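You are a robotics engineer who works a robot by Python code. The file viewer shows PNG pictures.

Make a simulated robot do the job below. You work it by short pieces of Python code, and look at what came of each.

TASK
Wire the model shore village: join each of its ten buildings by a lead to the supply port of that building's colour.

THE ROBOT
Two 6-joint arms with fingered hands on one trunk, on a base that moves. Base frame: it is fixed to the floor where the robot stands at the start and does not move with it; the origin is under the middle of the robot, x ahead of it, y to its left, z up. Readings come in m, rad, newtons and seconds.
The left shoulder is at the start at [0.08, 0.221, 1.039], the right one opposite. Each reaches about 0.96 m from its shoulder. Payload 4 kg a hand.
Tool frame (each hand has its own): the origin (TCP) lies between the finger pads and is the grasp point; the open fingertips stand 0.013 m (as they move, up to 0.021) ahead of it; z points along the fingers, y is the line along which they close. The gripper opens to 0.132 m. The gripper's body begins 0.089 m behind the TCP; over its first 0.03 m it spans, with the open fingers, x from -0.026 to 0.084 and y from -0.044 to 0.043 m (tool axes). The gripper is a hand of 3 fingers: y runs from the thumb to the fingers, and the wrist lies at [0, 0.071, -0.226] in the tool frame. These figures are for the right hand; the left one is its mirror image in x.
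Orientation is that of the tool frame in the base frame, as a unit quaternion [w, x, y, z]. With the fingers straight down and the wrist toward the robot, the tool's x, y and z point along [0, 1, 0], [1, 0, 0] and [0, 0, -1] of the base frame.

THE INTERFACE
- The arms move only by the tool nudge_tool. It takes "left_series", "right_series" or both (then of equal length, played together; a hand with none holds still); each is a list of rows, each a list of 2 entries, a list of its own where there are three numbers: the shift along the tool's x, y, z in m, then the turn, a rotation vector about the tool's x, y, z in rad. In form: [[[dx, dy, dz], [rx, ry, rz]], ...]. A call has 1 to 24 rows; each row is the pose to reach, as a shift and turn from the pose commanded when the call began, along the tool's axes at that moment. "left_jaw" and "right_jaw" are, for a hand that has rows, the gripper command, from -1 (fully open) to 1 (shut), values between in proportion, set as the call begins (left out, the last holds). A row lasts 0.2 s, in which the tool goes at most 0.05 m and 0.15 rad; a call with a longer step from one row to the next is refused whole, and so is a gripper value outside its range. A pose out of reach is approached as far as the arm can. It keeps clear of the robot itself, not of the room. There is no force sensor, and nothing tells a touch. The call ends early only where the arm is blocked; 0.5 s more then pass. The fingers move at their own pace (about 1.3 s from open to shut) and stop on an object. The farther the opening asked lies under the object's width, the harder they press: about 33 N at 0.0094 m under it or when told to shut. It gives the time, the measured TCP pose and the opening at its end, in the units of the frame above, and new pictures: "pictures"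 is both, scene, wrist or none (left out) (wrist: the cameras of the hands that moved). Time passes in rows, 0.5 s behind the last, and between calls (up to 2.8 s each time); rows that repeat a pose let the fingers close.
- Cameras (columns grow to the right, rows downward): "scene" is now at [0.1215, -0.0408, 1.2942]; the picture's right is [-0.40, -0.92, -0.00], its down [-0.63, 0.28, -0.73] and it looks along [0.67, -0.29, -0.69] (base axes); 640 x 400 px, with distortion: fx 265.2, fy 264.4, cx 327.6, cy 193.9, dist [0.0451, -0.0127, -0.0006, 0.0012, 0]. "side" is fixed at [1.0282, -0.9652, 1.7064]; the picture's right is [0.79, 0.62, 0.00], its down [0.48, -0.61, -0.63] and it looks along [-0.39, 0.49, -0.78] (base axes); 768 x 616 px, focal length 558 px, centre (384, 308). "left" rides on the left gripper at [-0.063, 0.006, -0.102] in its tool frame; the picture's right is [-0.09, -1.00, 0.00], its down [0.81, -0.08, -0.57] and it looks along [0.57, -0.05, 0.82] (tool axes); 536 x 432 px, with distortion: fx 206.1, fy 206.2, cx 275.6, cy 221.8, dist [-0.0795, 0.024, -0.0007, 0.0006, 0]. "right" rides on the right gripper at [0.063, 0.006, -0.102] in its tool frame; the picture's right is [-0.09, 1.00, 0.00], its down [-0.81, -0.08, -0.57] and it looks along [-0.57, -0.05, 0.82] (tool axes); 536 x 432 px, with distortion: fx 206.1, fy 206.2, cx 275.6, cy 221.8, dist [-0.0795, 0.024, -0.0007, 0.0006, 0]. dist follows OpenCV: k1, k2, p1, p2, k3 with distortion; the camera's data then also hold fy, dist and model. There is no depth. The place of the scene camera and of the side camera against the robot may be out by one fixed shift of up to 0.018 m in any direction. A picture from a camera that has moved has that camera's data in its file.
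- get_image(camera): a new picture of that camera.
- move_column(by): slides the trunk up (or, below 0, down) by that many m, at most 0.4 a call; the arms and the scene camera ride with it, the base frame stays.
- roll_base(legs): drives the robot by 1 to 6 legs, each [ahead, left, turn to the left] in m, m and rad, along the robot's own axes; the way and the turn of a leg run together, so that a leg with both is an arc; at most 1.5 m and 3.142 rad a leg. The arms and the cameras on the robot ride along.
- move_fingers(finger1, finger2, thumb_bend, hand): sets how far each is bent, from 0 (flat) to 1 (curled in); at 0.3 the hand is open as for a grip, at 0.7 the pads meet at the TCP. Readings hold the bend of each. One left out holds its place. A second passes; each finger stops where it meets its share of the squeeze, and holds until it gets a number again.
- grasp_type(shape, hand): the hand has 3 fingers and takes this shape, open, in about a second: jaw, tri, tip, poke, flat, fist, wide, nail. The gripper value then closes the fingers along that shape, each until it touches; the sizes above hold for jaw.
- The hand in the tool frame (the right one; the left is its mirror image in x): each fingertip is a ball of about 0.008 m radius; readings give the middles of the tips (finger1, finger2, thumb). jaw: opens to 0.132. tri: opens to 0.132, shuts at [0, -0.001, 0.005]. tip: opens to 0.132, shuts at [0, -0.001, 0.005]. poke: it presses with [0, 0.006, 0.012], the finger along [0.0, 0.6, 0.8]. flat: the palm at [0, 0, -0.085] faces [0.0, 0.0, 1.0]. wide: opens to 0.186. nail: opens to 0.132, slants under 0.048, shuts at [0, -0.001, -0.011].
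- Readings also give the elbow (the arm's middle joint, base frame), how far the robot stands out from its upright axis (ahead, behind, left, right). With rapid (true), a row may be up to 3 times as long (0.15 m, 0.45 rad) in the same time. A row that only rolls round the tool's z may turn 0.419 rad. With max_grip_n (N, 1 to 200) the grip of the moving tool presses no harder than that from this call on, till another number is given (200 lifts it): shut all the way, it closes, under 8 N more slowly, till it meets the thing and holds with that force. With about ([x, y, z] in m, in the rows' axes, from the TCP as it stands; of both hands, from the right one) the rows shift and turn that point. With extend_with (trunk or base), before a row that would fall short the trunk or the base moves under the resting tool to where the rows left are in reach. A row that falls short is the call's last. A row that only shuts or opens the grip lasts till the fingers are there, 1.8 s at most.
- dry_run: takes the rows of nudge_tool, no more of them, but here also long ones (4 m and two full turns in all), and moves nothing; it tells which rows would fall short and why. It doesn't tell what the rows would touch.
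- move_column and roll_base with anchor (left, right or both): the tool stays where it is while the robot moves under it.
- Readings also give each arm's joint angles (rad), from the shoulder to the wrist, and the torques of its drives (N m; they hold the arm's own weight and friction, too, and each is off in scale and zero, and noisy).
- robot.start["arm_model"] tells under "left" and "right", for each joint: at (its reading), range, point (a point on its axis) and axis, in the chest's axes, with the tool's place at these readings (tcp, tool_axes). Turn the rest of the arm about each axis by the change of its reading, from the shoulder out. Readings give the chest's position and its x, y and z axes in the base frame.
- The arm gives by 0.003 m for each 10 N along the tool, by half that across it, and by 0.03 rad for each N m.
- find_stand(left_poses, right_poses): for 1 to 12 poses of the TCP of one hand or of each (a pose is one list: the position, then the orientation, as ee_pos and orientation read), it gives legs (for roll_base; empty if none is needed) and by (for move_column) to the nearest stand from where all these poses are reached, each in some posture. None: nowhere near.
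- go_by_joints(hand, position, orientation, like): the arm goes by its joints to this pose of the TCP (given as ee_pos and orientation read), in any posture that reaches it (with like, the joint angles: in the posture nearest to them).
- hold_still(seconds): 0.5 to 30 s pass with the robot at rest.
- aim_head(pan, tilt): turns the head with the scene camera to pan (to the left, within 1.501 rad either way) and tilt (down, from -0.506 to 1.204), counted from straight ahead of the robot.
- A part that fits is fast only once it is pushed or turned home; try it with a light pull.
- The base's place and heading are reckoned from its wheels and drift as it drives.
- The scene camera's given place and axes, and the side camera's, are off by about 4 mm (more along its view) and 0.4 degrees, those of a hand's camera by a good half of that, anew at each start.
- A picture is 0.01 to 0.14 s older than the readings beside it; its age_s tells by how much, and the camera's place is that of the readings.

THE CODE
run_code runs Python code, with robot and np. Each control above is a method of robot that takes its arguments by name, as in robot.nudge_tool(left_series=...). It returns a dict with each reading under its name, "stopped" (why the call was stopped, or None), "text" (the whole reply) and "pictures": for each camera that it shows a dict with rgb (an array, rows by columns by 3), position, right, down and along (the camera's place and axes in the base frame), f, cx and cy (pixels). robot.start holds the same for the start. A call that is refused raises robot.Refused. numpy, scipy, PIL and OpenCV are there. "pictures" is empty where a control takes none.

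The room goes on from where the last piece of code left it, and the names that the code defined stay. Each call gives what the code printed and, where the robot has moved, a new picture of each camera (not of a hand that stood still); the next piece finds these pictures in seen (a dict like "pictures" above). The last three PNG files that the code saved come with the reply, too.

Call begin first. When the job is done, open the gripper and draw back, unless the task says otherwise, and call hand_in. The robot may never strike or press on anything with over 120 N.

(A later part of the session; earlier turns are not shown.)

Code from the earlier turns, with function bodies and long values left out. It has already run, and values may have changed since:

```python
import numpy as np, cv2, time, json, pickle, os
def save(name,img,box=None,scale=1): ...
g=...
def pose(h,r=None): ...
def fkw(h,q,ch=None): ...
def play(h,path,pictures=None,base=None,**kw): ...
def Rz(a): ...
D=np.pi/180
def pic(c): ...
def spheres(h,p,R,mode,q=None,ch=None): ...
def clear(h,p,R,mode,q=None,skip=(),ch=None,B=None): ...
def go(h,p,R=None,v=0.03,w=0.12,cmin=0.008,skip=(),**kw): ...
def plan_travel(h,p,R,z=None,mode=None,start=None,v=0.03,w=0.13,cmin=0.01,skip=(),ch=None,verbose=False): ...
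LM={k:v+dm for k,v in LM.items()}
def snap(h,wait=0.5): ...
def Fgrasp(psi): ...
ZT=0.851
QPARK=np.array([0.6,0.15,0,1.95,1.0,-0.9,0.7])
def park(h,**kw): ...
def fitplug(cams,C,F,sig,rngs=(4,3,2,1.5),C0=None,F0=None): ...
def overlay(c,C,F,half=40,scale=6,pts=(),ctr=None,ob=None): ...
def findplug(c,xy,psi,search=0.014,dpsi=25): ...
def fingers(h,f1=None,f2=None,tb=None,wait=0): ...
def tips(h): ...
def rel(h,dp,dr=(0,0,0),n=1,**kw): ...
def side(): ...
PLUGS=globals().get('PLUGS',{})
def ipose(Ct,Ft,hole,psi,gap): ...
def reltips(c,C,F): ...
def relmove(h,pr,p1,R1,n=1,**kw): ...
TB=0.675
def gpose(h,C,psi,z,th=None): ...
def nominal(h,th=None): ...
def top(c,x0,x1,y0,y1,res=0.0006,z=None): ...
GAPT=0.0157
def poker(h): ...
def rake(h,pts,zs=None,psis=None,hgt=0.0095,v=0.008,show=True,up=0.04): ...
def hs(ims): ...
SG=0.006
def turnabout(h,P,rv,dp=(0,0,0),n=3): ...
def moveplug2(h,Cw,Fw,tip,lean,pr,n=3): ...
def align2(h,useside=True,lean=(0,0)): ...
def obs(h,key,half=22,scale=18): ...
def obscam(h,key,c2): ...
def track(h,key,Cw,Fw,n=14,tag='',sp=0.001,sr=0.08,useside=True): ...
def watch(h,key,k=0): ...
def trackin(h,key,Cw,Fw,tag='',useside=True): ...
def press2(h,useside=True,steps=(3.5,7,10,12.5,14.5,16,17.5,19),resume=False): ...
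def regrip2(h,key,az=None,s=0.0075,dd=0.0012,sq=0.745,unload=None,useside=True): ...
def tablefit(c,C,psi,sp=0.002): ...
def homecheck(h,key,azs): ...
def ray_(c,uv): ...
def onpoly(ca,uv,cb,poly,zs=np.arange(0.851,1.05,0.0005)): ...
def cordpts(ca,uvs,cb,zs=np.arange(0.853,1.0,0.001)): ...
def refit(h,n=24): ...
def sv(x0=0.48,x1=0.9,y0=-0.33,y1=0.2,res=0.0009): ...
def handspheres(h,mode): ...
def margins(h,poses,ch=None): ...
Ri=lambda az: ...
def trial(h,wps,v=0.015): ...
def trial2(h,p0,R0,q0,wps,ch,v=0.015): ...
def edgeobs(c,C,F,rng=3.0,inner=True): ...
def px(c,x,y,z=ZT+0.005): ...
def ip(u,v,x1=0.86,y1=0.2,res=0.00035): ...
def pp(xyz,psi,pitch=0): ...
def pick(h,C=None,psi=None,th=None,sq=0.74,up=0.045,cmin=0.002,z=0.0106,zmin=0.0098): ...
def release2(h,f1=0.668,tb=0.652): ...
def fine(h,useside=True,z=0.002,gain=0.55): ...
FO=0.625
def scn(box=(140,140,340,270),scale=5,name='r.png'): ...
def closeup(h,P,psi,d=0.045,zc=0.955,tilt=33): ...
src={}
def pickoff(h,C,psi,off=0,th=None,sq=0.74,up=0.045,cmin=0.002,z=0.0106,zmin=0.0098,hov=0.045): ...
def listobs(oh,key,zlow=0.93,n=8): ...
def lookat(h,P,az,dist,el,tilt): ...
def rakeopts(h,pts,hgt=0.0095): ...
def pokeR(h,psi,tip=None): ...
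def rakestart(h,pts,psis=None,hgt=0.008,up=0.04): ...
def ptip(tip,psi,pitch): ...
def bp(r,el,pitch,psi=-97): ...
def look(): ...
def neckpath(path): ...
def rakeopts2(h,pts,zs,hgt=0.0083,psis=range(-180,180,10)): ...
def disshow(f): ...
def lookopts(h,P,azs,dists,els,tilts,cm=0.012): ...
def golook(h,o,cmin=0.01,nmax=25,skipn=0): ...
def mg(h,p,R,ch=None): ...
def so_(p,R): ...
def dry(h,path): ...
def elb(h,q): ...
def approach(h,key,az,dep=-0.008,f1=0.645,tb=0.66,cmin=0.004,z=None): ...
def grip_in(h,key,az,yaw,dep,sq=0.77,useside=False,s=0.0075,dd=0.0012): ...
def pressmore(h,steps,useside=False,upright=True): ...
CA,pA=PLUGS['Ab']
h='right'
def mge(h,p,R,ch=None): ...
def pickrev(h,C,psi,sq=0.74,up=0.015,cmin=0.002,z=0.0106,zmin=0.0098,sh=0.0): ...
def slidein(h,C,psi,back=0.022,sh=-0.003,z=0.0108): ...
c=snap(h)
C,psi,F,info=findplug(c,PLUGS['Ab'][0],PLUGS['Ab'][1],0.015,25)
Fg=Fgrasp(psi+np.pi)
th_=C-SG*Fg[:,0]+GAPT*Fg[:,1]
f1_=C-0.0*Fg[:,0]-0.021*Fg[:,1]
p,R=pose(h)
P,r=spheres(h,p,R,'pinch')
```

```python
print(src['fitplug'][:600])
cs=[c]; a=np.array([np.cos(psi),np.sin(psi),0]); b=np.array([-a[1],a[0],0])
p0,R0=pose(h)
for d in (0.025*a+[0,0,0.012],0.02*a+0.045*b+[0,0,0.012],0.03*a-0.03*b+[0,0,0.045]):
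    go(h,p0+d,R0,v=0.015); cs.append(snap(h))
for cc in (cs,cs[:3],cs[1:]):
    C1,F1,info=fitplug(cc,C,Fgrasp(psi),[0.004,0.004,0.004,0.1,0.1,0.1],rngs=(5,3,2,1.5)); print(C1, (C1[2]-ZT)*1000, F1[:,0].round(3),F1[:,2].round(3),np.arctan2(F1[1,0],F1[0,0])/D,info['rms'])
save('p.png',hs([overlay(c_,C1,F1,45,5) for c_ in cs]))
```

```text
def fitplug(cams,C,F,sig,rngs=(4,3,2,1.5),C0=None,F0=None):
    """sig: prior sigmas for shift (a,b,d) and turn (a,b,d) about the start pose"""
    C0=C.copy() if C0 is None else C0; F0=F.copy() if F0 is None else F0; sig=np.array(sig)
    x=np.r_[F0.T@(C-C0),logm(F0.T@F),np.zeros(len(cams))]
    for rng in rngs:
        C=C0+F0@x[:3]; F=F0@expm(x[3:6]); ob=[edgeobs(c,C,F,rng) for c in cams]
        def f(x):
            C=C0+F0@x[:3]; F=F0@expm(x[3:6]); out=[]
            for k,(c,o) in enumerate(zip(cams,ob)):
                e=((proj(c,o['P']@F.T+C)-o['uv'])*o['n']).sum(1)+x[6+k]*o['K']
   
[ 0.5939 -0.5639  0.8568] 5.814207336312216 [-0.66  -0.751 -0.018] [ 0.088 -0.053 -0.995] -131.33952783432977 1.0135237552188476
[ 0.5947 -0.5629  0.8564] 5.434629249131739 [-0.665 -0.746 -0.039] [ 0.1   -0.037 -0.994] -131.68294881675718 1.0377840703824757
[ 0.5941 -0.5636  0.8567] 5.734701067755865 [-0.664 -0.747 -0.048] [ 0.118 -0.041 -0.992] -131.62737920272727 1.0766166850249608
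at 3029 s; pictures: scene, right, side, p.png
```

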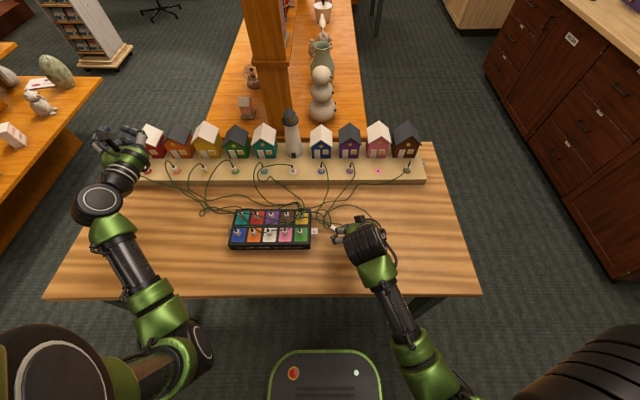

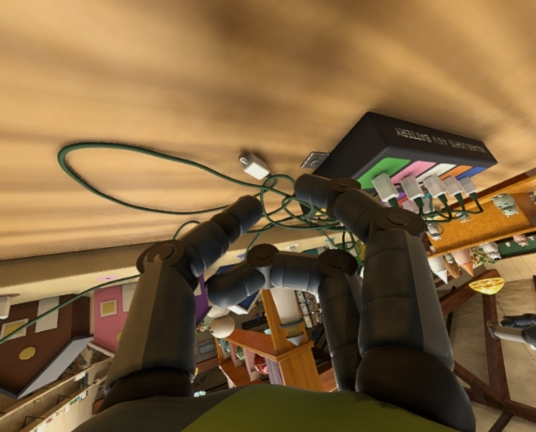

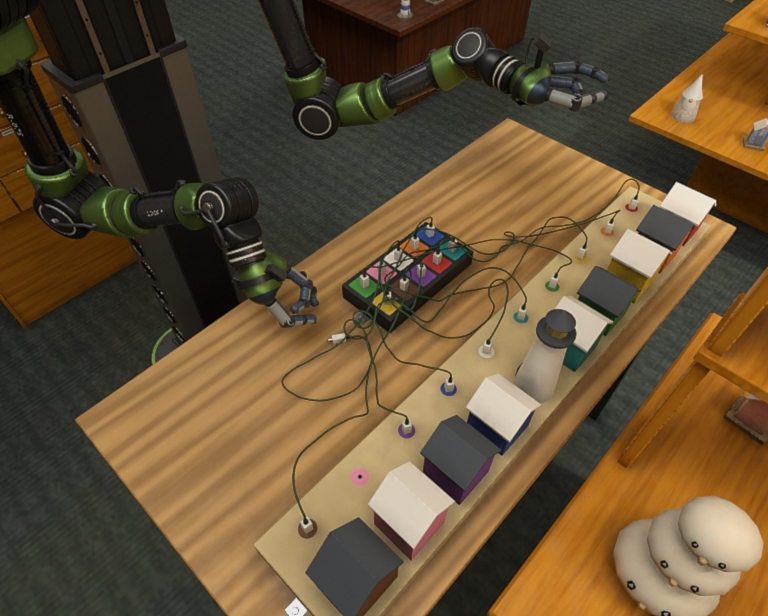

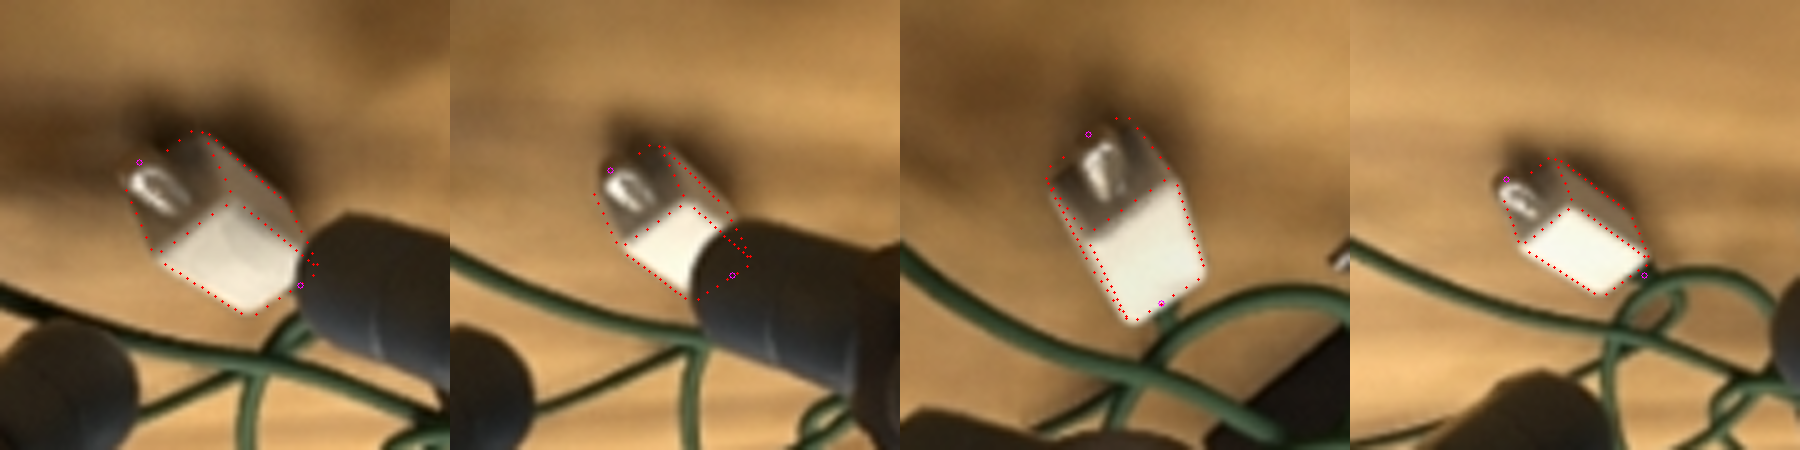

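```python
g.ptilt=20
go(h,pose(h)[0]+[0,0,0.03],v=0.015)
poker(h); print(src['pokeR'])
pts=[(0.580,-0.603),(0.612,-0.597),(0.640,-0.592)]
print(rakeopts(h,pts))
```

```text
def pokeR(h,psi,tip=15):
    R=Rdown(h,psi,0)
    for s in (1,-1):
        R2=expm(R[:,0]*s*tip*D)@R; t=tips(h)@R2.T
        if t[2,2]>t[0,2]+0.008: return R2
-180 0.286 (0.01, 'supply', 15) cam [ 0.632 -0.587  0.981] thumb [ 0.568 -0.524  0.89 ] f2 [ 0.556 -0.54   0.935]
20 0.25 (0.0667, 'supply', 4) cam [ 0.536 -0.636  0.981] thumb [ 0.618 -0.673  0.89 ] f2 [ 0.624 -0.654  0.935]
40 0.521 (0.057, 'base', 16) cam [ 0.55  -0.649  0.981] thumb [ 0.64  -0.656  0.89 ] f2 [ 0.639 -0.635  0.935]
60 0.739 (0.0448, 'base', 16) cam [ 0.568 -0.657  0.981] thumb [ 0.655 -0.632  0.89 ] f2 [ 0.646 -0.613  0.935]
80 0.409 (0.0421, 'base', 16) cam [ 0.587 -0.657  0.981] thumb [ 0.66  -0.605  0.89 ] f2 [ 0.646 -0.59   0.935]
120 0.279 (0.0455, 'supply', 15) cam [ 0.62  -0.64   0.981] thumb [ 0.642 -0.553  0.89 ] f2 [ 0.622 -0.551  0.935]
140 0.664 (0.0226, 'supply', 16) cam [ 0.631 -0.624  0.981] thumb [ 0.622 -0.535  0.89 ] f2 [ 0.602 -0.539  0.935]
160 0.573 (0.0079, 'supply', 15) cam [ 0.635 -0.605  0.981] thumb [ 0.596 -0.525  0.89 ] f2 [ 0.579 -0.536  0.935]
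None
at 3032 s; pictures: scene, right, side
```

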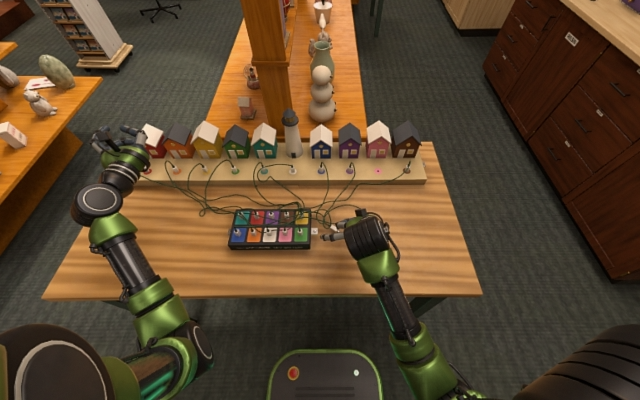

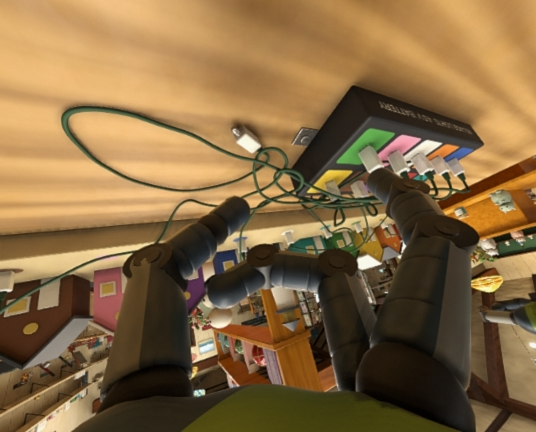

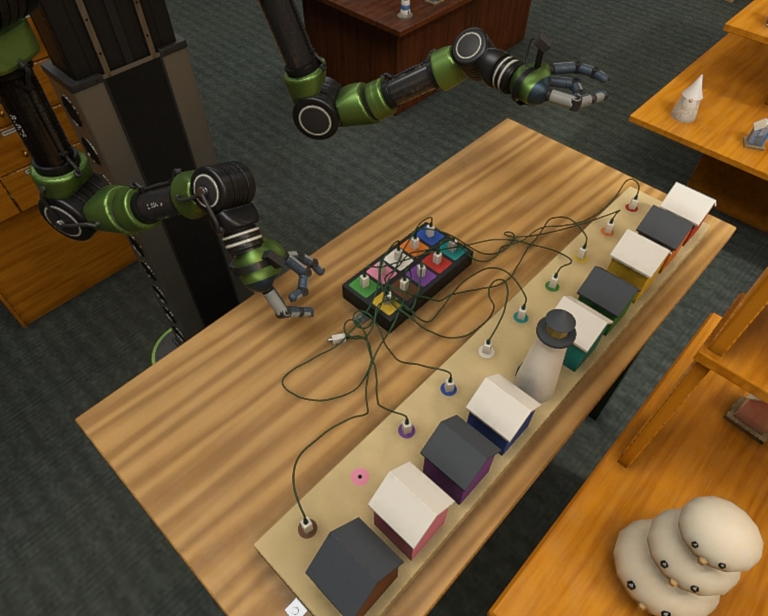

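```python
rake(h,pts,psis=[40],v=0.005,up=0.05)
fingers(h,FO,None,TB)
C,psi=PLUGS['Ab']
path,k=plan_travel(h,*gpose(h,C,psi+np.pi,0.045),cmin=0.015); print(k if path else k[:3]); play(h,path)
c=snap(h); C,psi,F,info=findplug(c,C,psi,0.015,25); print(C,psi/D,info['score']); PLUGS['Ab']=(C,psi)
Fg=Fgrasp(psi+np.pi); th_=C-SG*Fg[:,0]+GAPT*Fg[:,1]; f1_=C-0.0*Fg[:,0]-0.021*Fg[:,1]; print(th_,f1_)
save('v2.png',overlay(c,C,F,70,5,pts=[th_*[1,1,0]+[0,0,ZT+0.003],f1_*[1,1,0]+[0,0,ZT+0.003]]))
save('v1.png',top(side(),0.54,0.70,-0.72,-0.48,0.00022,ZT+0.006))
```

```text
rake psi 40
start err [ 0.3  2.  -0.1]
{'m': 0.535, 'c': (0.0363, 'table', 0), 'a': 0.283, 'q': array([-0.3929, -0.0821,  0.    ,  1.971 , -0.4417, -1.2893, -1.4551])}
[ 0.595  -0.5633  0.857 ] -130.88077594892067 116.06134796142578
[ 0.6029 -0.5781  0.857 ] [ 0.5791 -0.5496  0.857 ]
at 3045 s; pictures: scene, right, side, r.png, v2.png, v1.png
```

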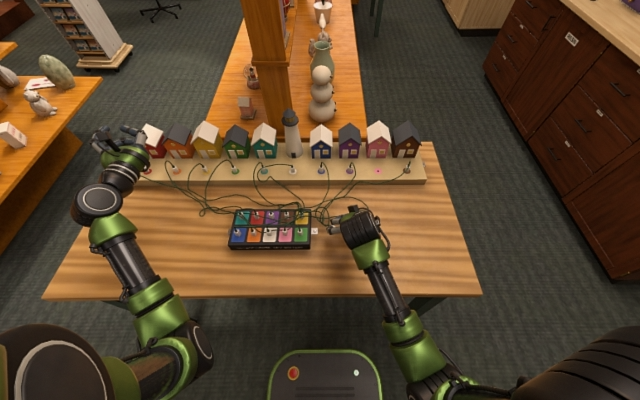

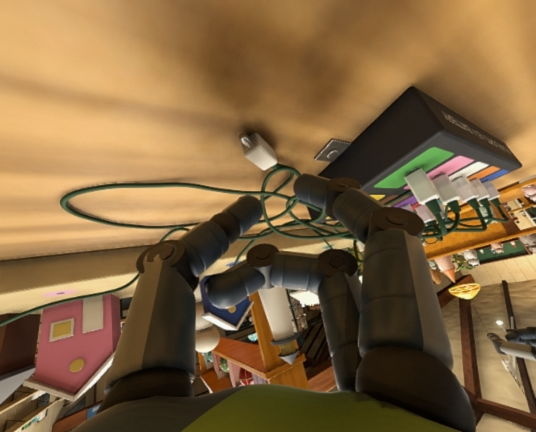

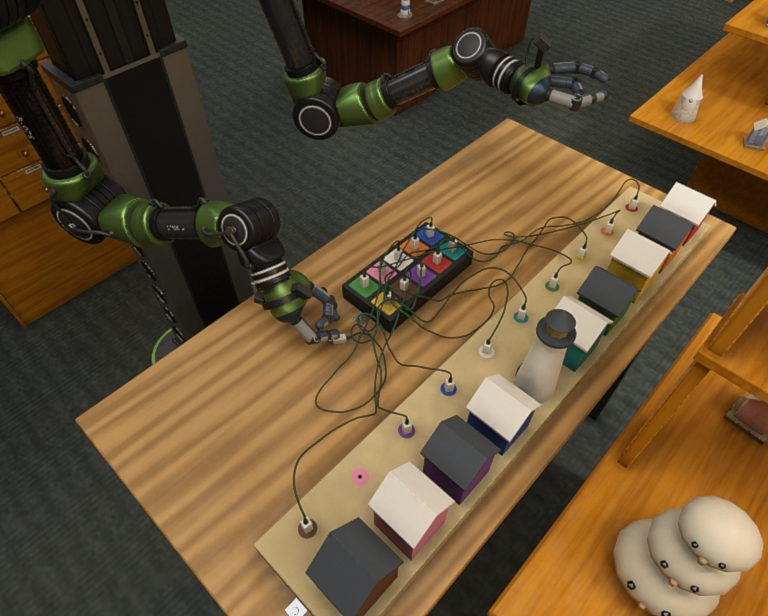

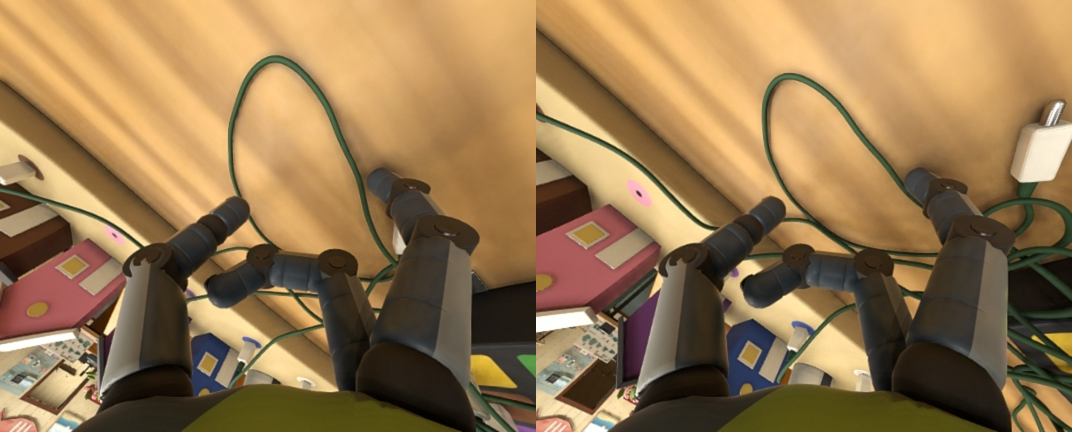

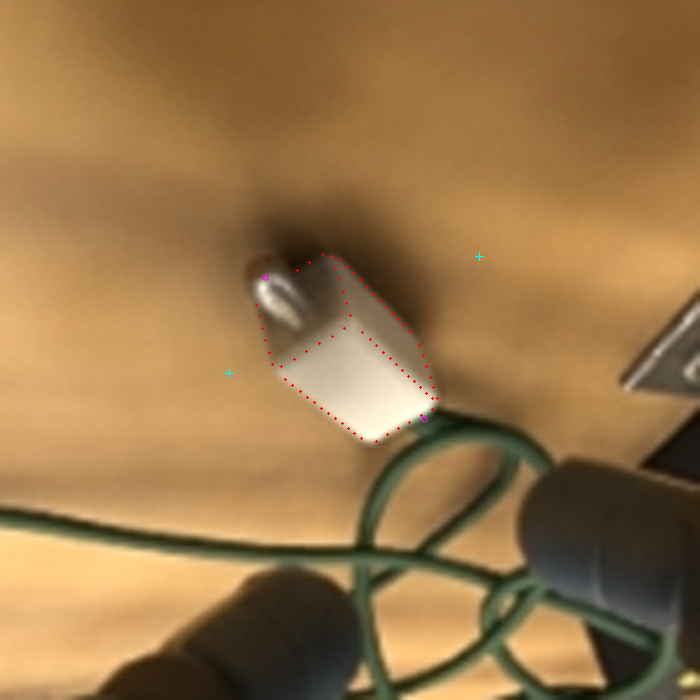

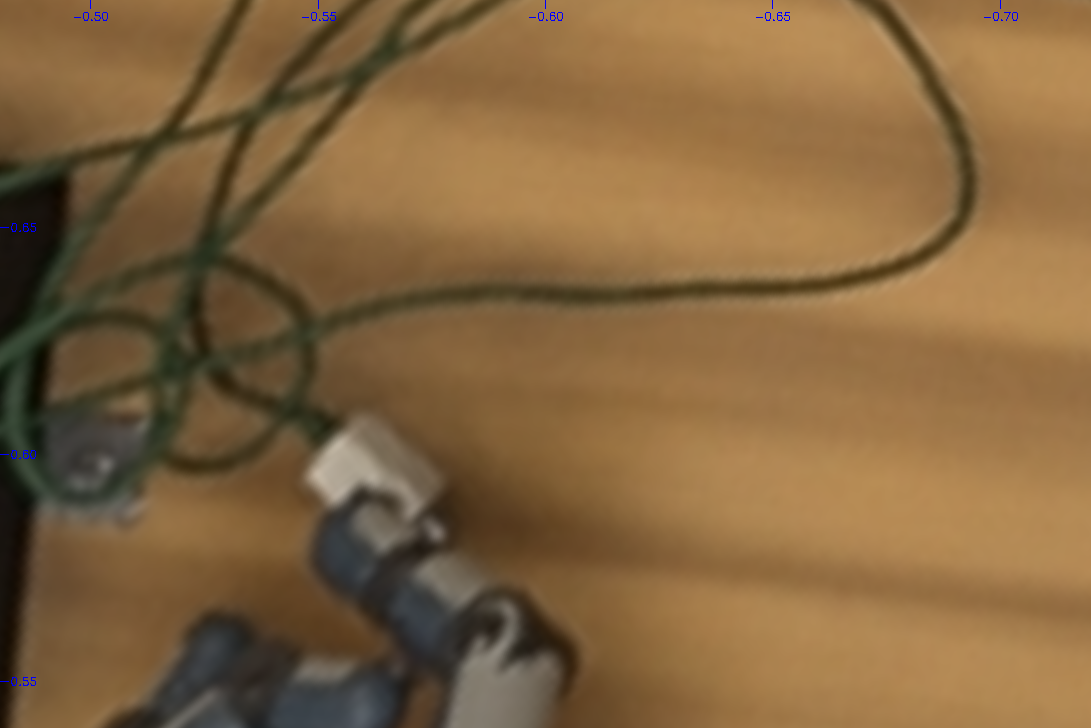

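```python
pickrev(h,*PLUGS['Ab'],sh=-0.002,up=0.01,z=0.0109,zmin=0.0101)
```

```text
near [ 0.5945 -0.5631  0.857 ] -130.7322697313341 85.32433319091797
tips [[0.2, -19.8, -4.4], [-5.7, 17.0, -4.7]] sc 37 hz 10.6 err 0.3 1.3 0.3 [0.62, 1.0, 0.67]
bend [0.72, 1.0, 0.66]
gap 24.8
at 3052 s; pictures: scene, right, side, p.png
```

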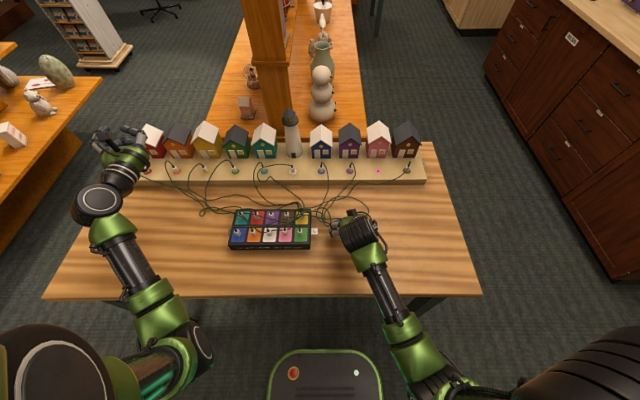

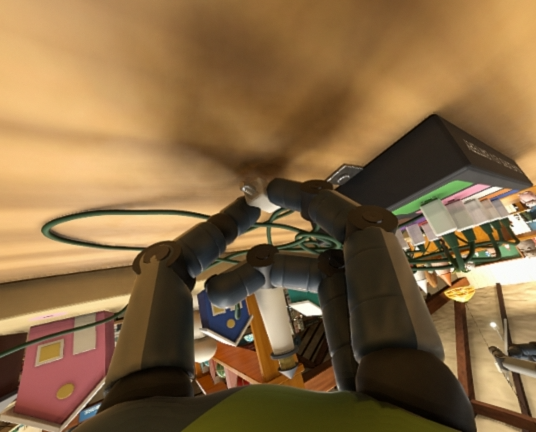

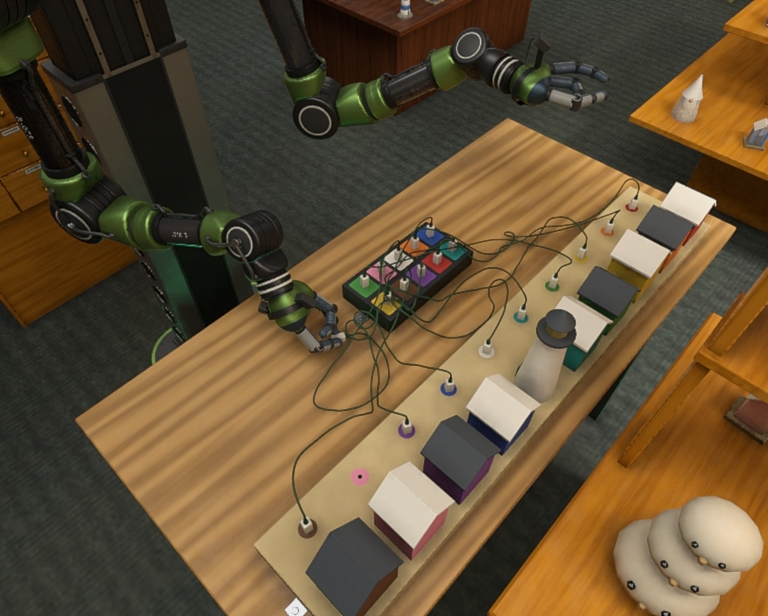

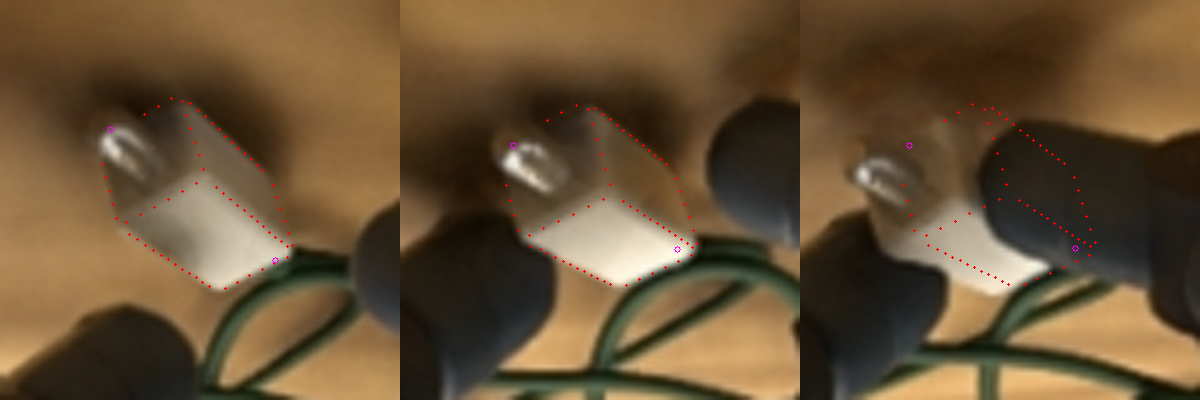

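```python
wps=[gpose(h,(0.57,-0.60),52*D,0.02),gpose(h,(0.555,-0.66),62*D,0.02)]
path,k=trial(h,wps,v=0.008); print(k); play(h,path); s1=side(); tp=tips(h); print(1000*np.linalg.norm(tp[0]-tp[2]))
wps=[gpose(h,(0.555,-0.72),72*D,0.02),gpose(h,(0.56,-0.76),76*D,0.02)]
path,k=trial(h,wps,v=0.008); print(k); play(h,path); s2=side(); tp=tips(h); print(1000*np.linalg.norm(tp[0]-tp[2]))
save('v1.png',np.hstack([s['rgb'][270:480,200:440] for s in (s1,s2)]),scale=4)
```

```text
{'m': 0.558, 'c': (0.0104, 'table', 0), 'a': 0.31, 'q': array([-0.0166, -0.1989,  0.    ,  2.0069, -0.0352, -1.0683, -2.0512])}
24.765702089785382
{'m': 0.321, 'c': (0.0084, 'table', 0), 'a': 0.332, 'q': array([ 0.332 , -0.0428,  0.    ,  1.854 ,  0.3895, -1.1765, -2.6812])}
24.765702089785382
at 3059 s; pictures: scene, right, side, v1.png
```

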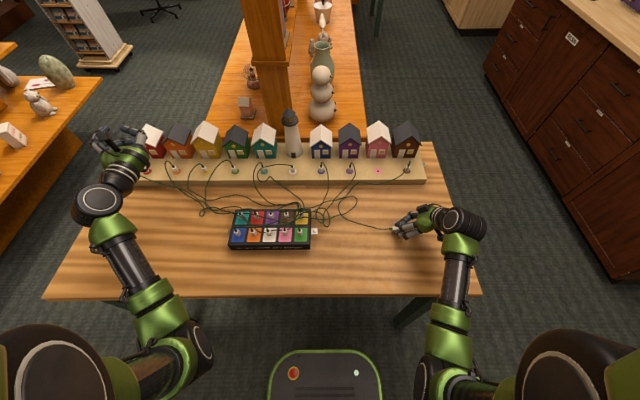

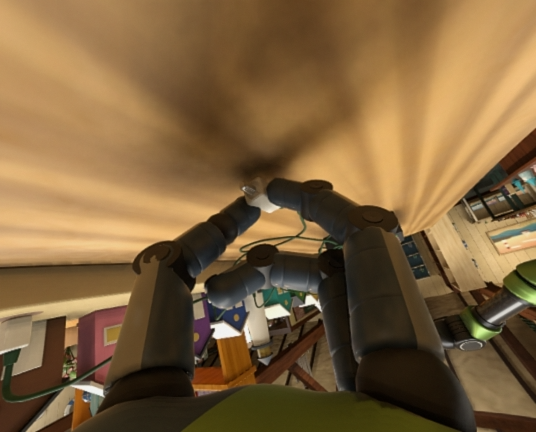

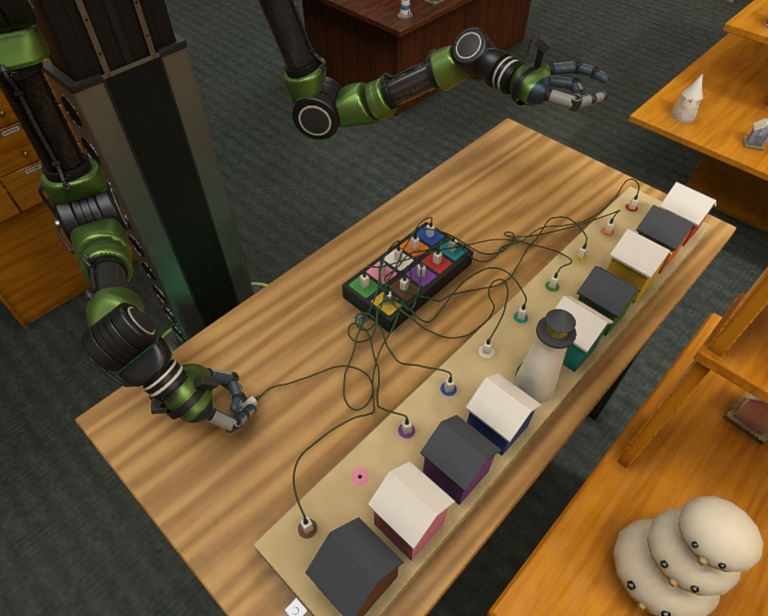

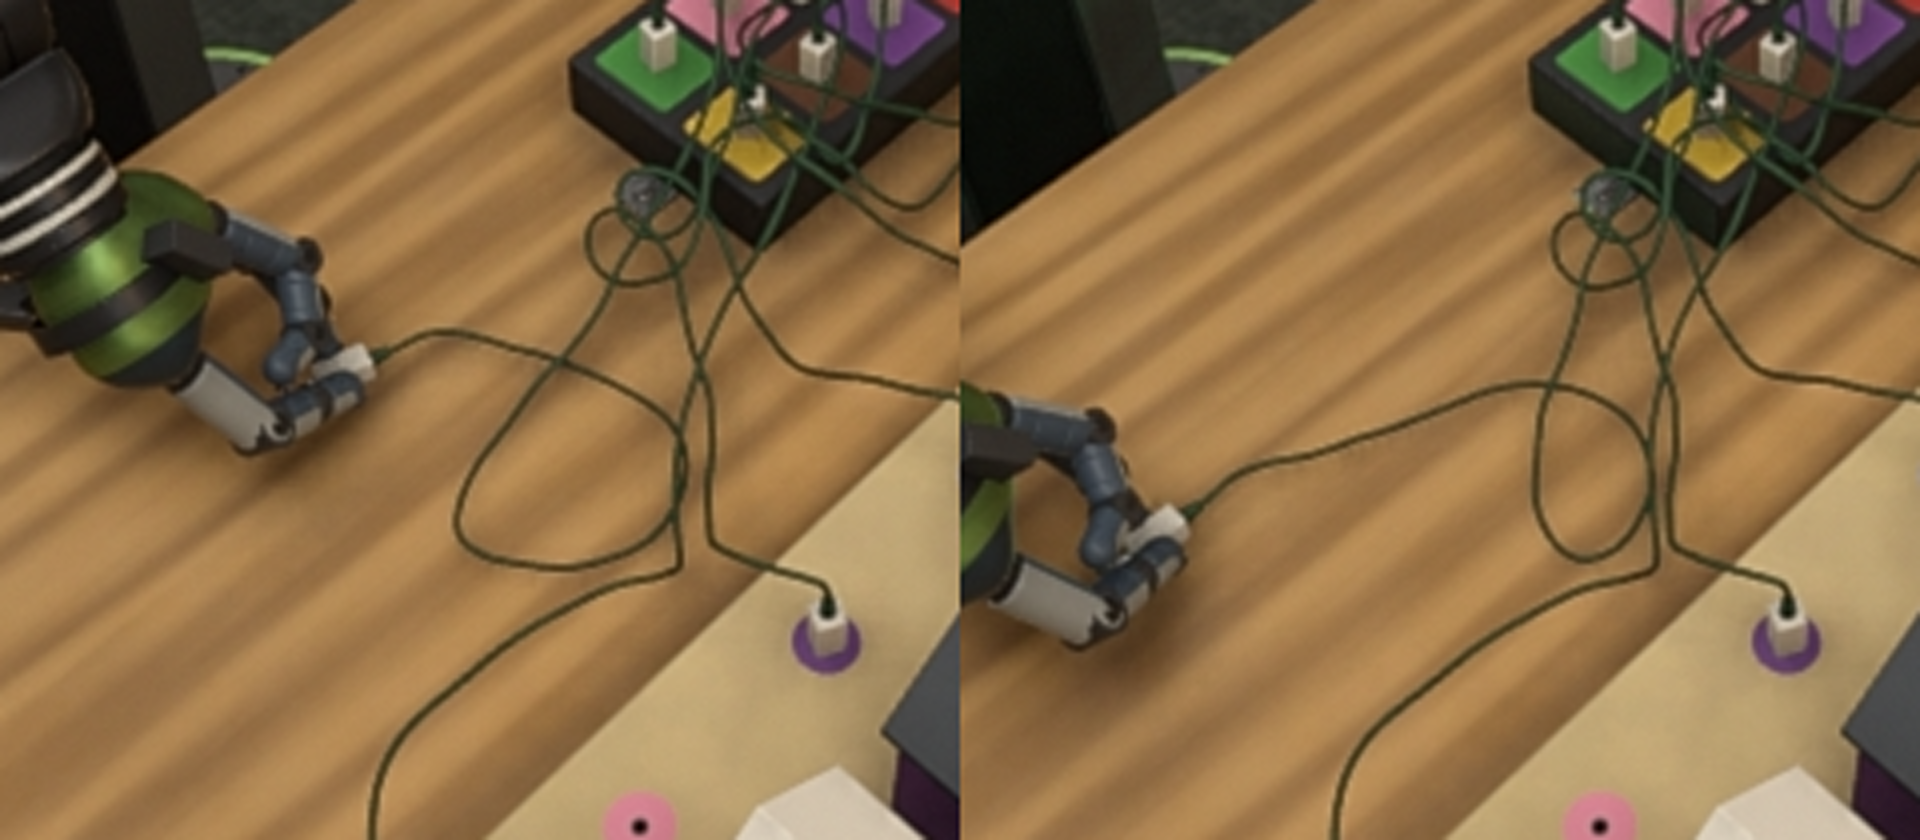

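```python
path,k=trial(h,[gpose(h,(0.565,-0.755),81*D,0.018)],v=0.008); print(k); play(h,path)
c=snap(h); hz=(c['pose'][1]@c['tips'][2]+c['pose'][0])[2]-ZT; print(hz)
rel(h,[0,0,0.0118-hz],n=3); fingers(h,FO,None,0.655); print(g.r[h+'_bend']); rel(h,[0,0,0.02],n=3); rel(h,[0,0,0.02],n=2)
c=snap(h); C,psi,F,info=findplug(c,(0.565,-0.755),-100*D,0.015,25); print(C,psi/D,info['score']); PLUGS['Ab']=(C,psi); save('p.png',overlay(c,C,F,60,5))
```

```text
{'m': 0.237, 'c': (0.0084, 'table', 0), 'a': 0.335, 'q': array([ 0.326 , -0.0067,  0.    ,  1.8067,  0.4393, -1.1978, -2.7645])}
0.019076791101216517
[0.63, 1.0, 0.66]
[ 0.5601 -0.7546  0.857 ] -61.208717916339694 80.19209289550781
at 3065 s; pictures: scene, right, side, p.png
```

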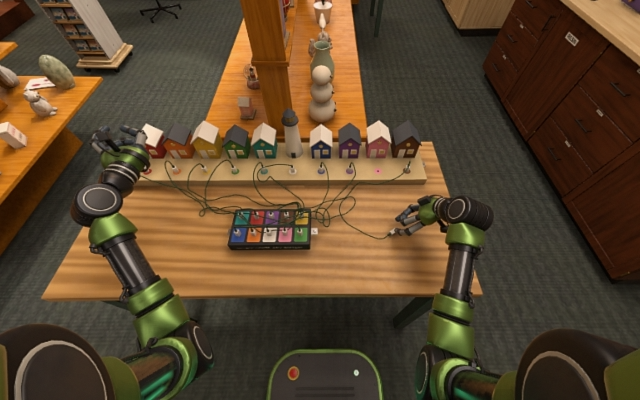

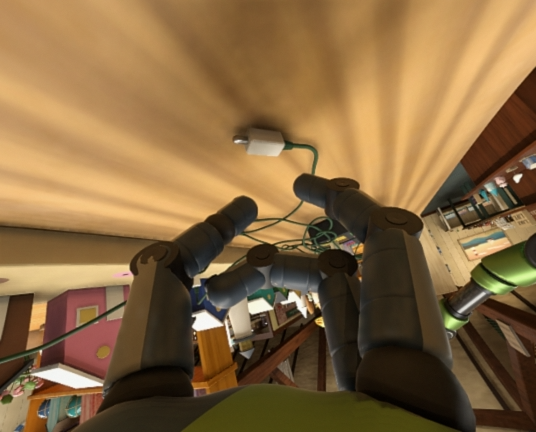

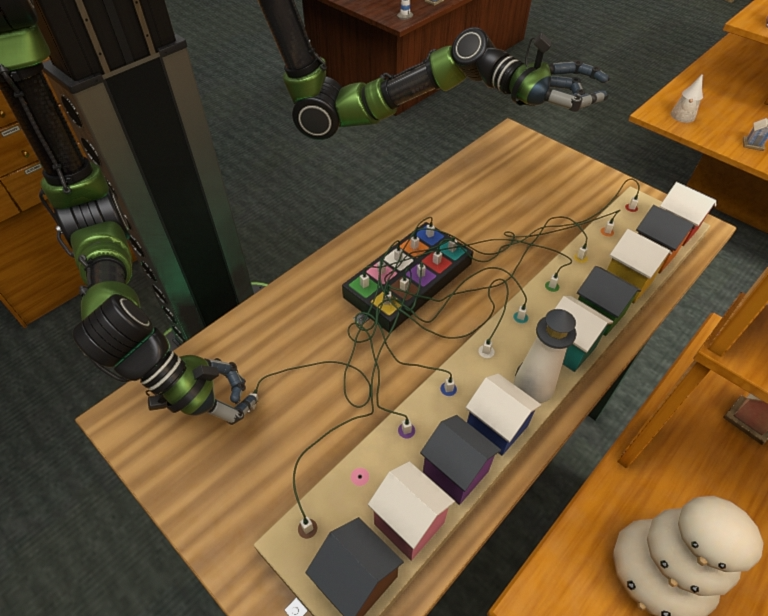

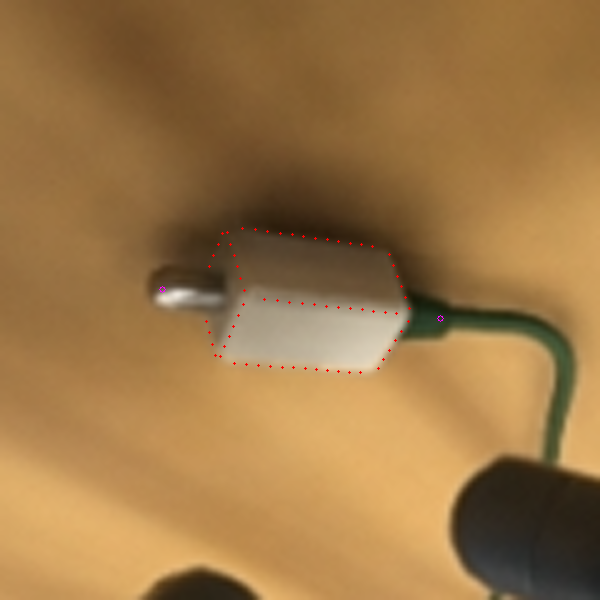

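```python
rel(h,[0,0,0.05],n=3)
path,k=plan_travel('right',*fkw('right',QPARK['right'] if isinstance(QPARK,dict) else QPARK)); print(k if path else k[:3]); print(dry('right',path)[:120])
park('right')
h='left'; C,psi=PLUGS['Ab']; Ct,Ft=nominal(h); key='Hpink'; H=LM[key]
print([mge(h,*gpose(h,C,psi,z)) for z in (0.0107,0.05,0.12)])
for a in (-40,-30,-20,-10,0):
    p,R=ipose(Ct,Ft,H,a*D,-0.01); print(a,mge(h,p,R),clear(h,p,R,'pinch',skip=('base',)))
```

```text
{'m': 0.416, 'c': (0.0986, 'table', 0), 'a': 0.336, 'q': array([ 0.6002,  0.1506,  0.    ,  1.9497,  1.0048, -0.8996,  0.6954])}
right hand would fall short: row 21, 22, 23, 24 (row 21: joint 6 at its end (1 is at the shoulder); short by 0.006 m and
[(0.61, 1.35, [0.18, 0.1]), (0.52, 1.45, [0.18, 0.09]), (0.37, 1.6, [0.18, 0.08])]
-40 (0.51, 0.55, [0.33, 0.11]) (0.015953080501797903, 'Hpurple', 5)
-30 (0.69, 0.72, [0.3, 0.1]) (0.02283259655366744, 'houses', 0)
-20 (0.75, 0.78, [0.29, 0.1]) (0.02679817199398659, 'houses', 0)
-10 (0.73, 0.77, [0.28, 0.08]) (0.03076987987613846, 'houses', 0)
0 (0.63, 0.67, [0.28, 0.06]) (0.031073587492157544, 'houses', 14)
at 3074 s; pictures: scene, right, side
```

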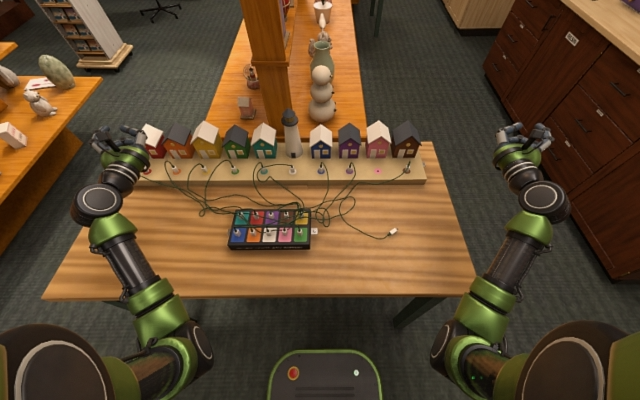

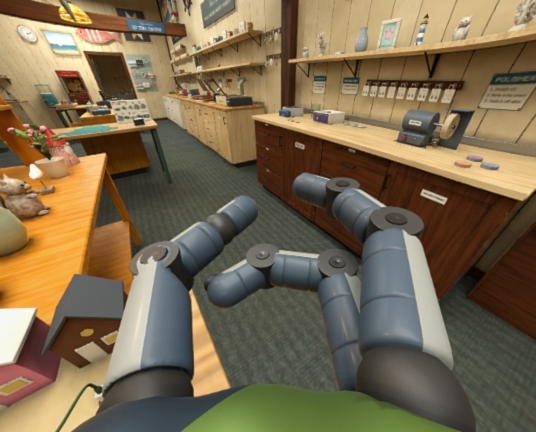

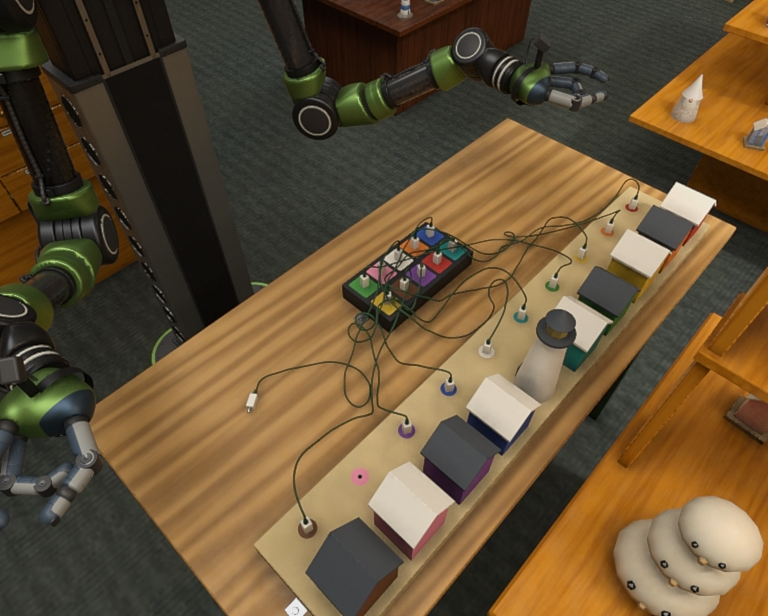

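```python
fingers(h,FO,None,TB); g.useobs=False
path,k=plan_travel(h,*gpose(h,C,psi,0.08),z=1.10,cmin=0.03); print(k if path else k[:4], path and len(path)); print(dry(h,path)[:150])
r=play(h,path); assert not r.get('bad')
pickoff(h,C,psi,off=0,up=0.03)
```

```text
{'m': 0.137, 'c': (0.0711, 'table', 0), 'a': 0.094, 'q': array([-0.9194,  0.3529,  0.    ,  1.5228, -0.6777, -1.5492, -1.0167])} 36
left hand would fall short: row 18, 19, 20, 21, 22, 23, 24 (row 18: joint 6 at its end (1 is at the shoulder); short by 0.023 m and 2.74 rad; another 
plug [ 0.5613 -0.7529  0.857 ] -61.969226684007374 141.65286254882812
tips [[2.3, 18.9, -3.7], [-4.4, -16.6, -5.2]] sc 31 hz 11.2 err 1.6 -0.9 0.8 [0.62, 1.0, 0.67]
tips [[1.4, 19.2, -3.9], [-5.4, -16.3, -5.3]] sc 30 hz 11.6 err 0.6 -0.6 0.9 [0.62, 1.0, 0.68]
tips [[0.5, 18.2, -4.4], [-3.8, -16.6, -4.8]] sc 32 hz 10.9 err 2.2 -0.9 0.4 [0.62, 1.0, 0.69]
tips [[-2.8, 18.4, -2.7], [-8.3, -24.4, -2.9]] sc 31 hz 9.3 err -2.3 -8.7 -1.5 [0.62, 1.0, 0.58]
Traceback (most recent call last):
  File "code470", line 4, in <module>
    pickoff(h,C,psi,off=0,up=0.03)
    ~~~~~~~^^^^^^^^^^^^^^^^^^^^^^^
RuntimeError: thumb keeps touching
at 3093 s; pictures: scene, left, side
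```

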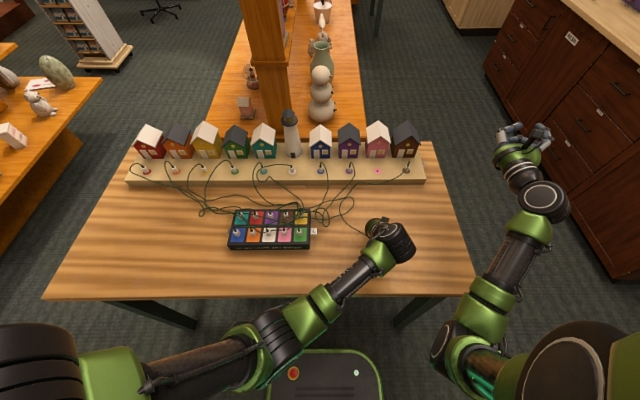

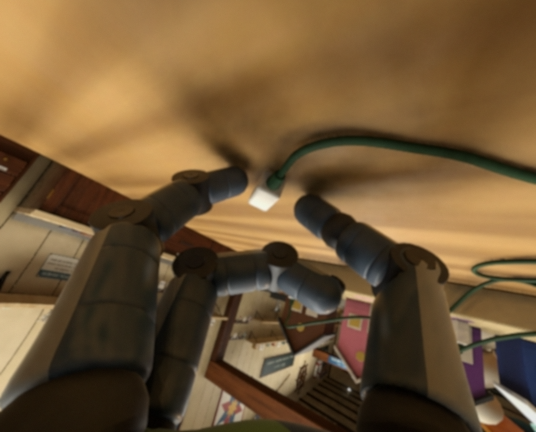

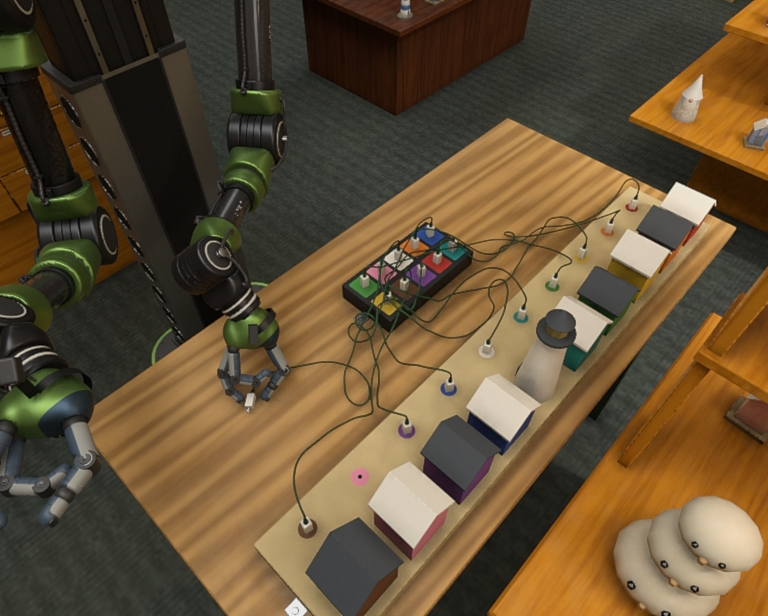

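```python
rel(h,[0,0,0.016],n=3); fingers(h,FO,None,TB-0.03); fingers(h,FO,None,TB)
pickoff(h,np.array([0.5613,-0.7529,0.857]),-62*D,off=0,up=0.03,hov=0,z=0.0116,zmin=0.0111)
```

```text
tips [[-0.3, 19.4, -4.8], [-5.3, -17.9, -5.1]] sc 30 hz 11.4 err 0.7 -2.2 0.3 [0.62, 1.0, 0.68]
tips [[-1.0, 21.2, -4.1], [-5.4, -15.6, -5.6]] sc 25 hz 12.0 err 0.6 0.1 0.9 [0.62, 1.0, 0.66]
tips [[-1.9, 20.5, -5.0], [-5.1, -16.1, -3.4]] sc 27 hz 9.5 err 0.9 -0.4 -1.6 [0.62, 1.0, 0.68]
bend [0.73, 1.0, 0.64]
refit [19.3, 19.2, 19.1, 19.1, 18.9] [-0.2 -0.7 -0.2] [-3.2 -0.8  0.9] tips [[-5.6, 13.7, -3.9], [-6.0, -11.7, -5.3]]
gap 25.4
at 3107 s; pictures: scene, left, side, p.png
```

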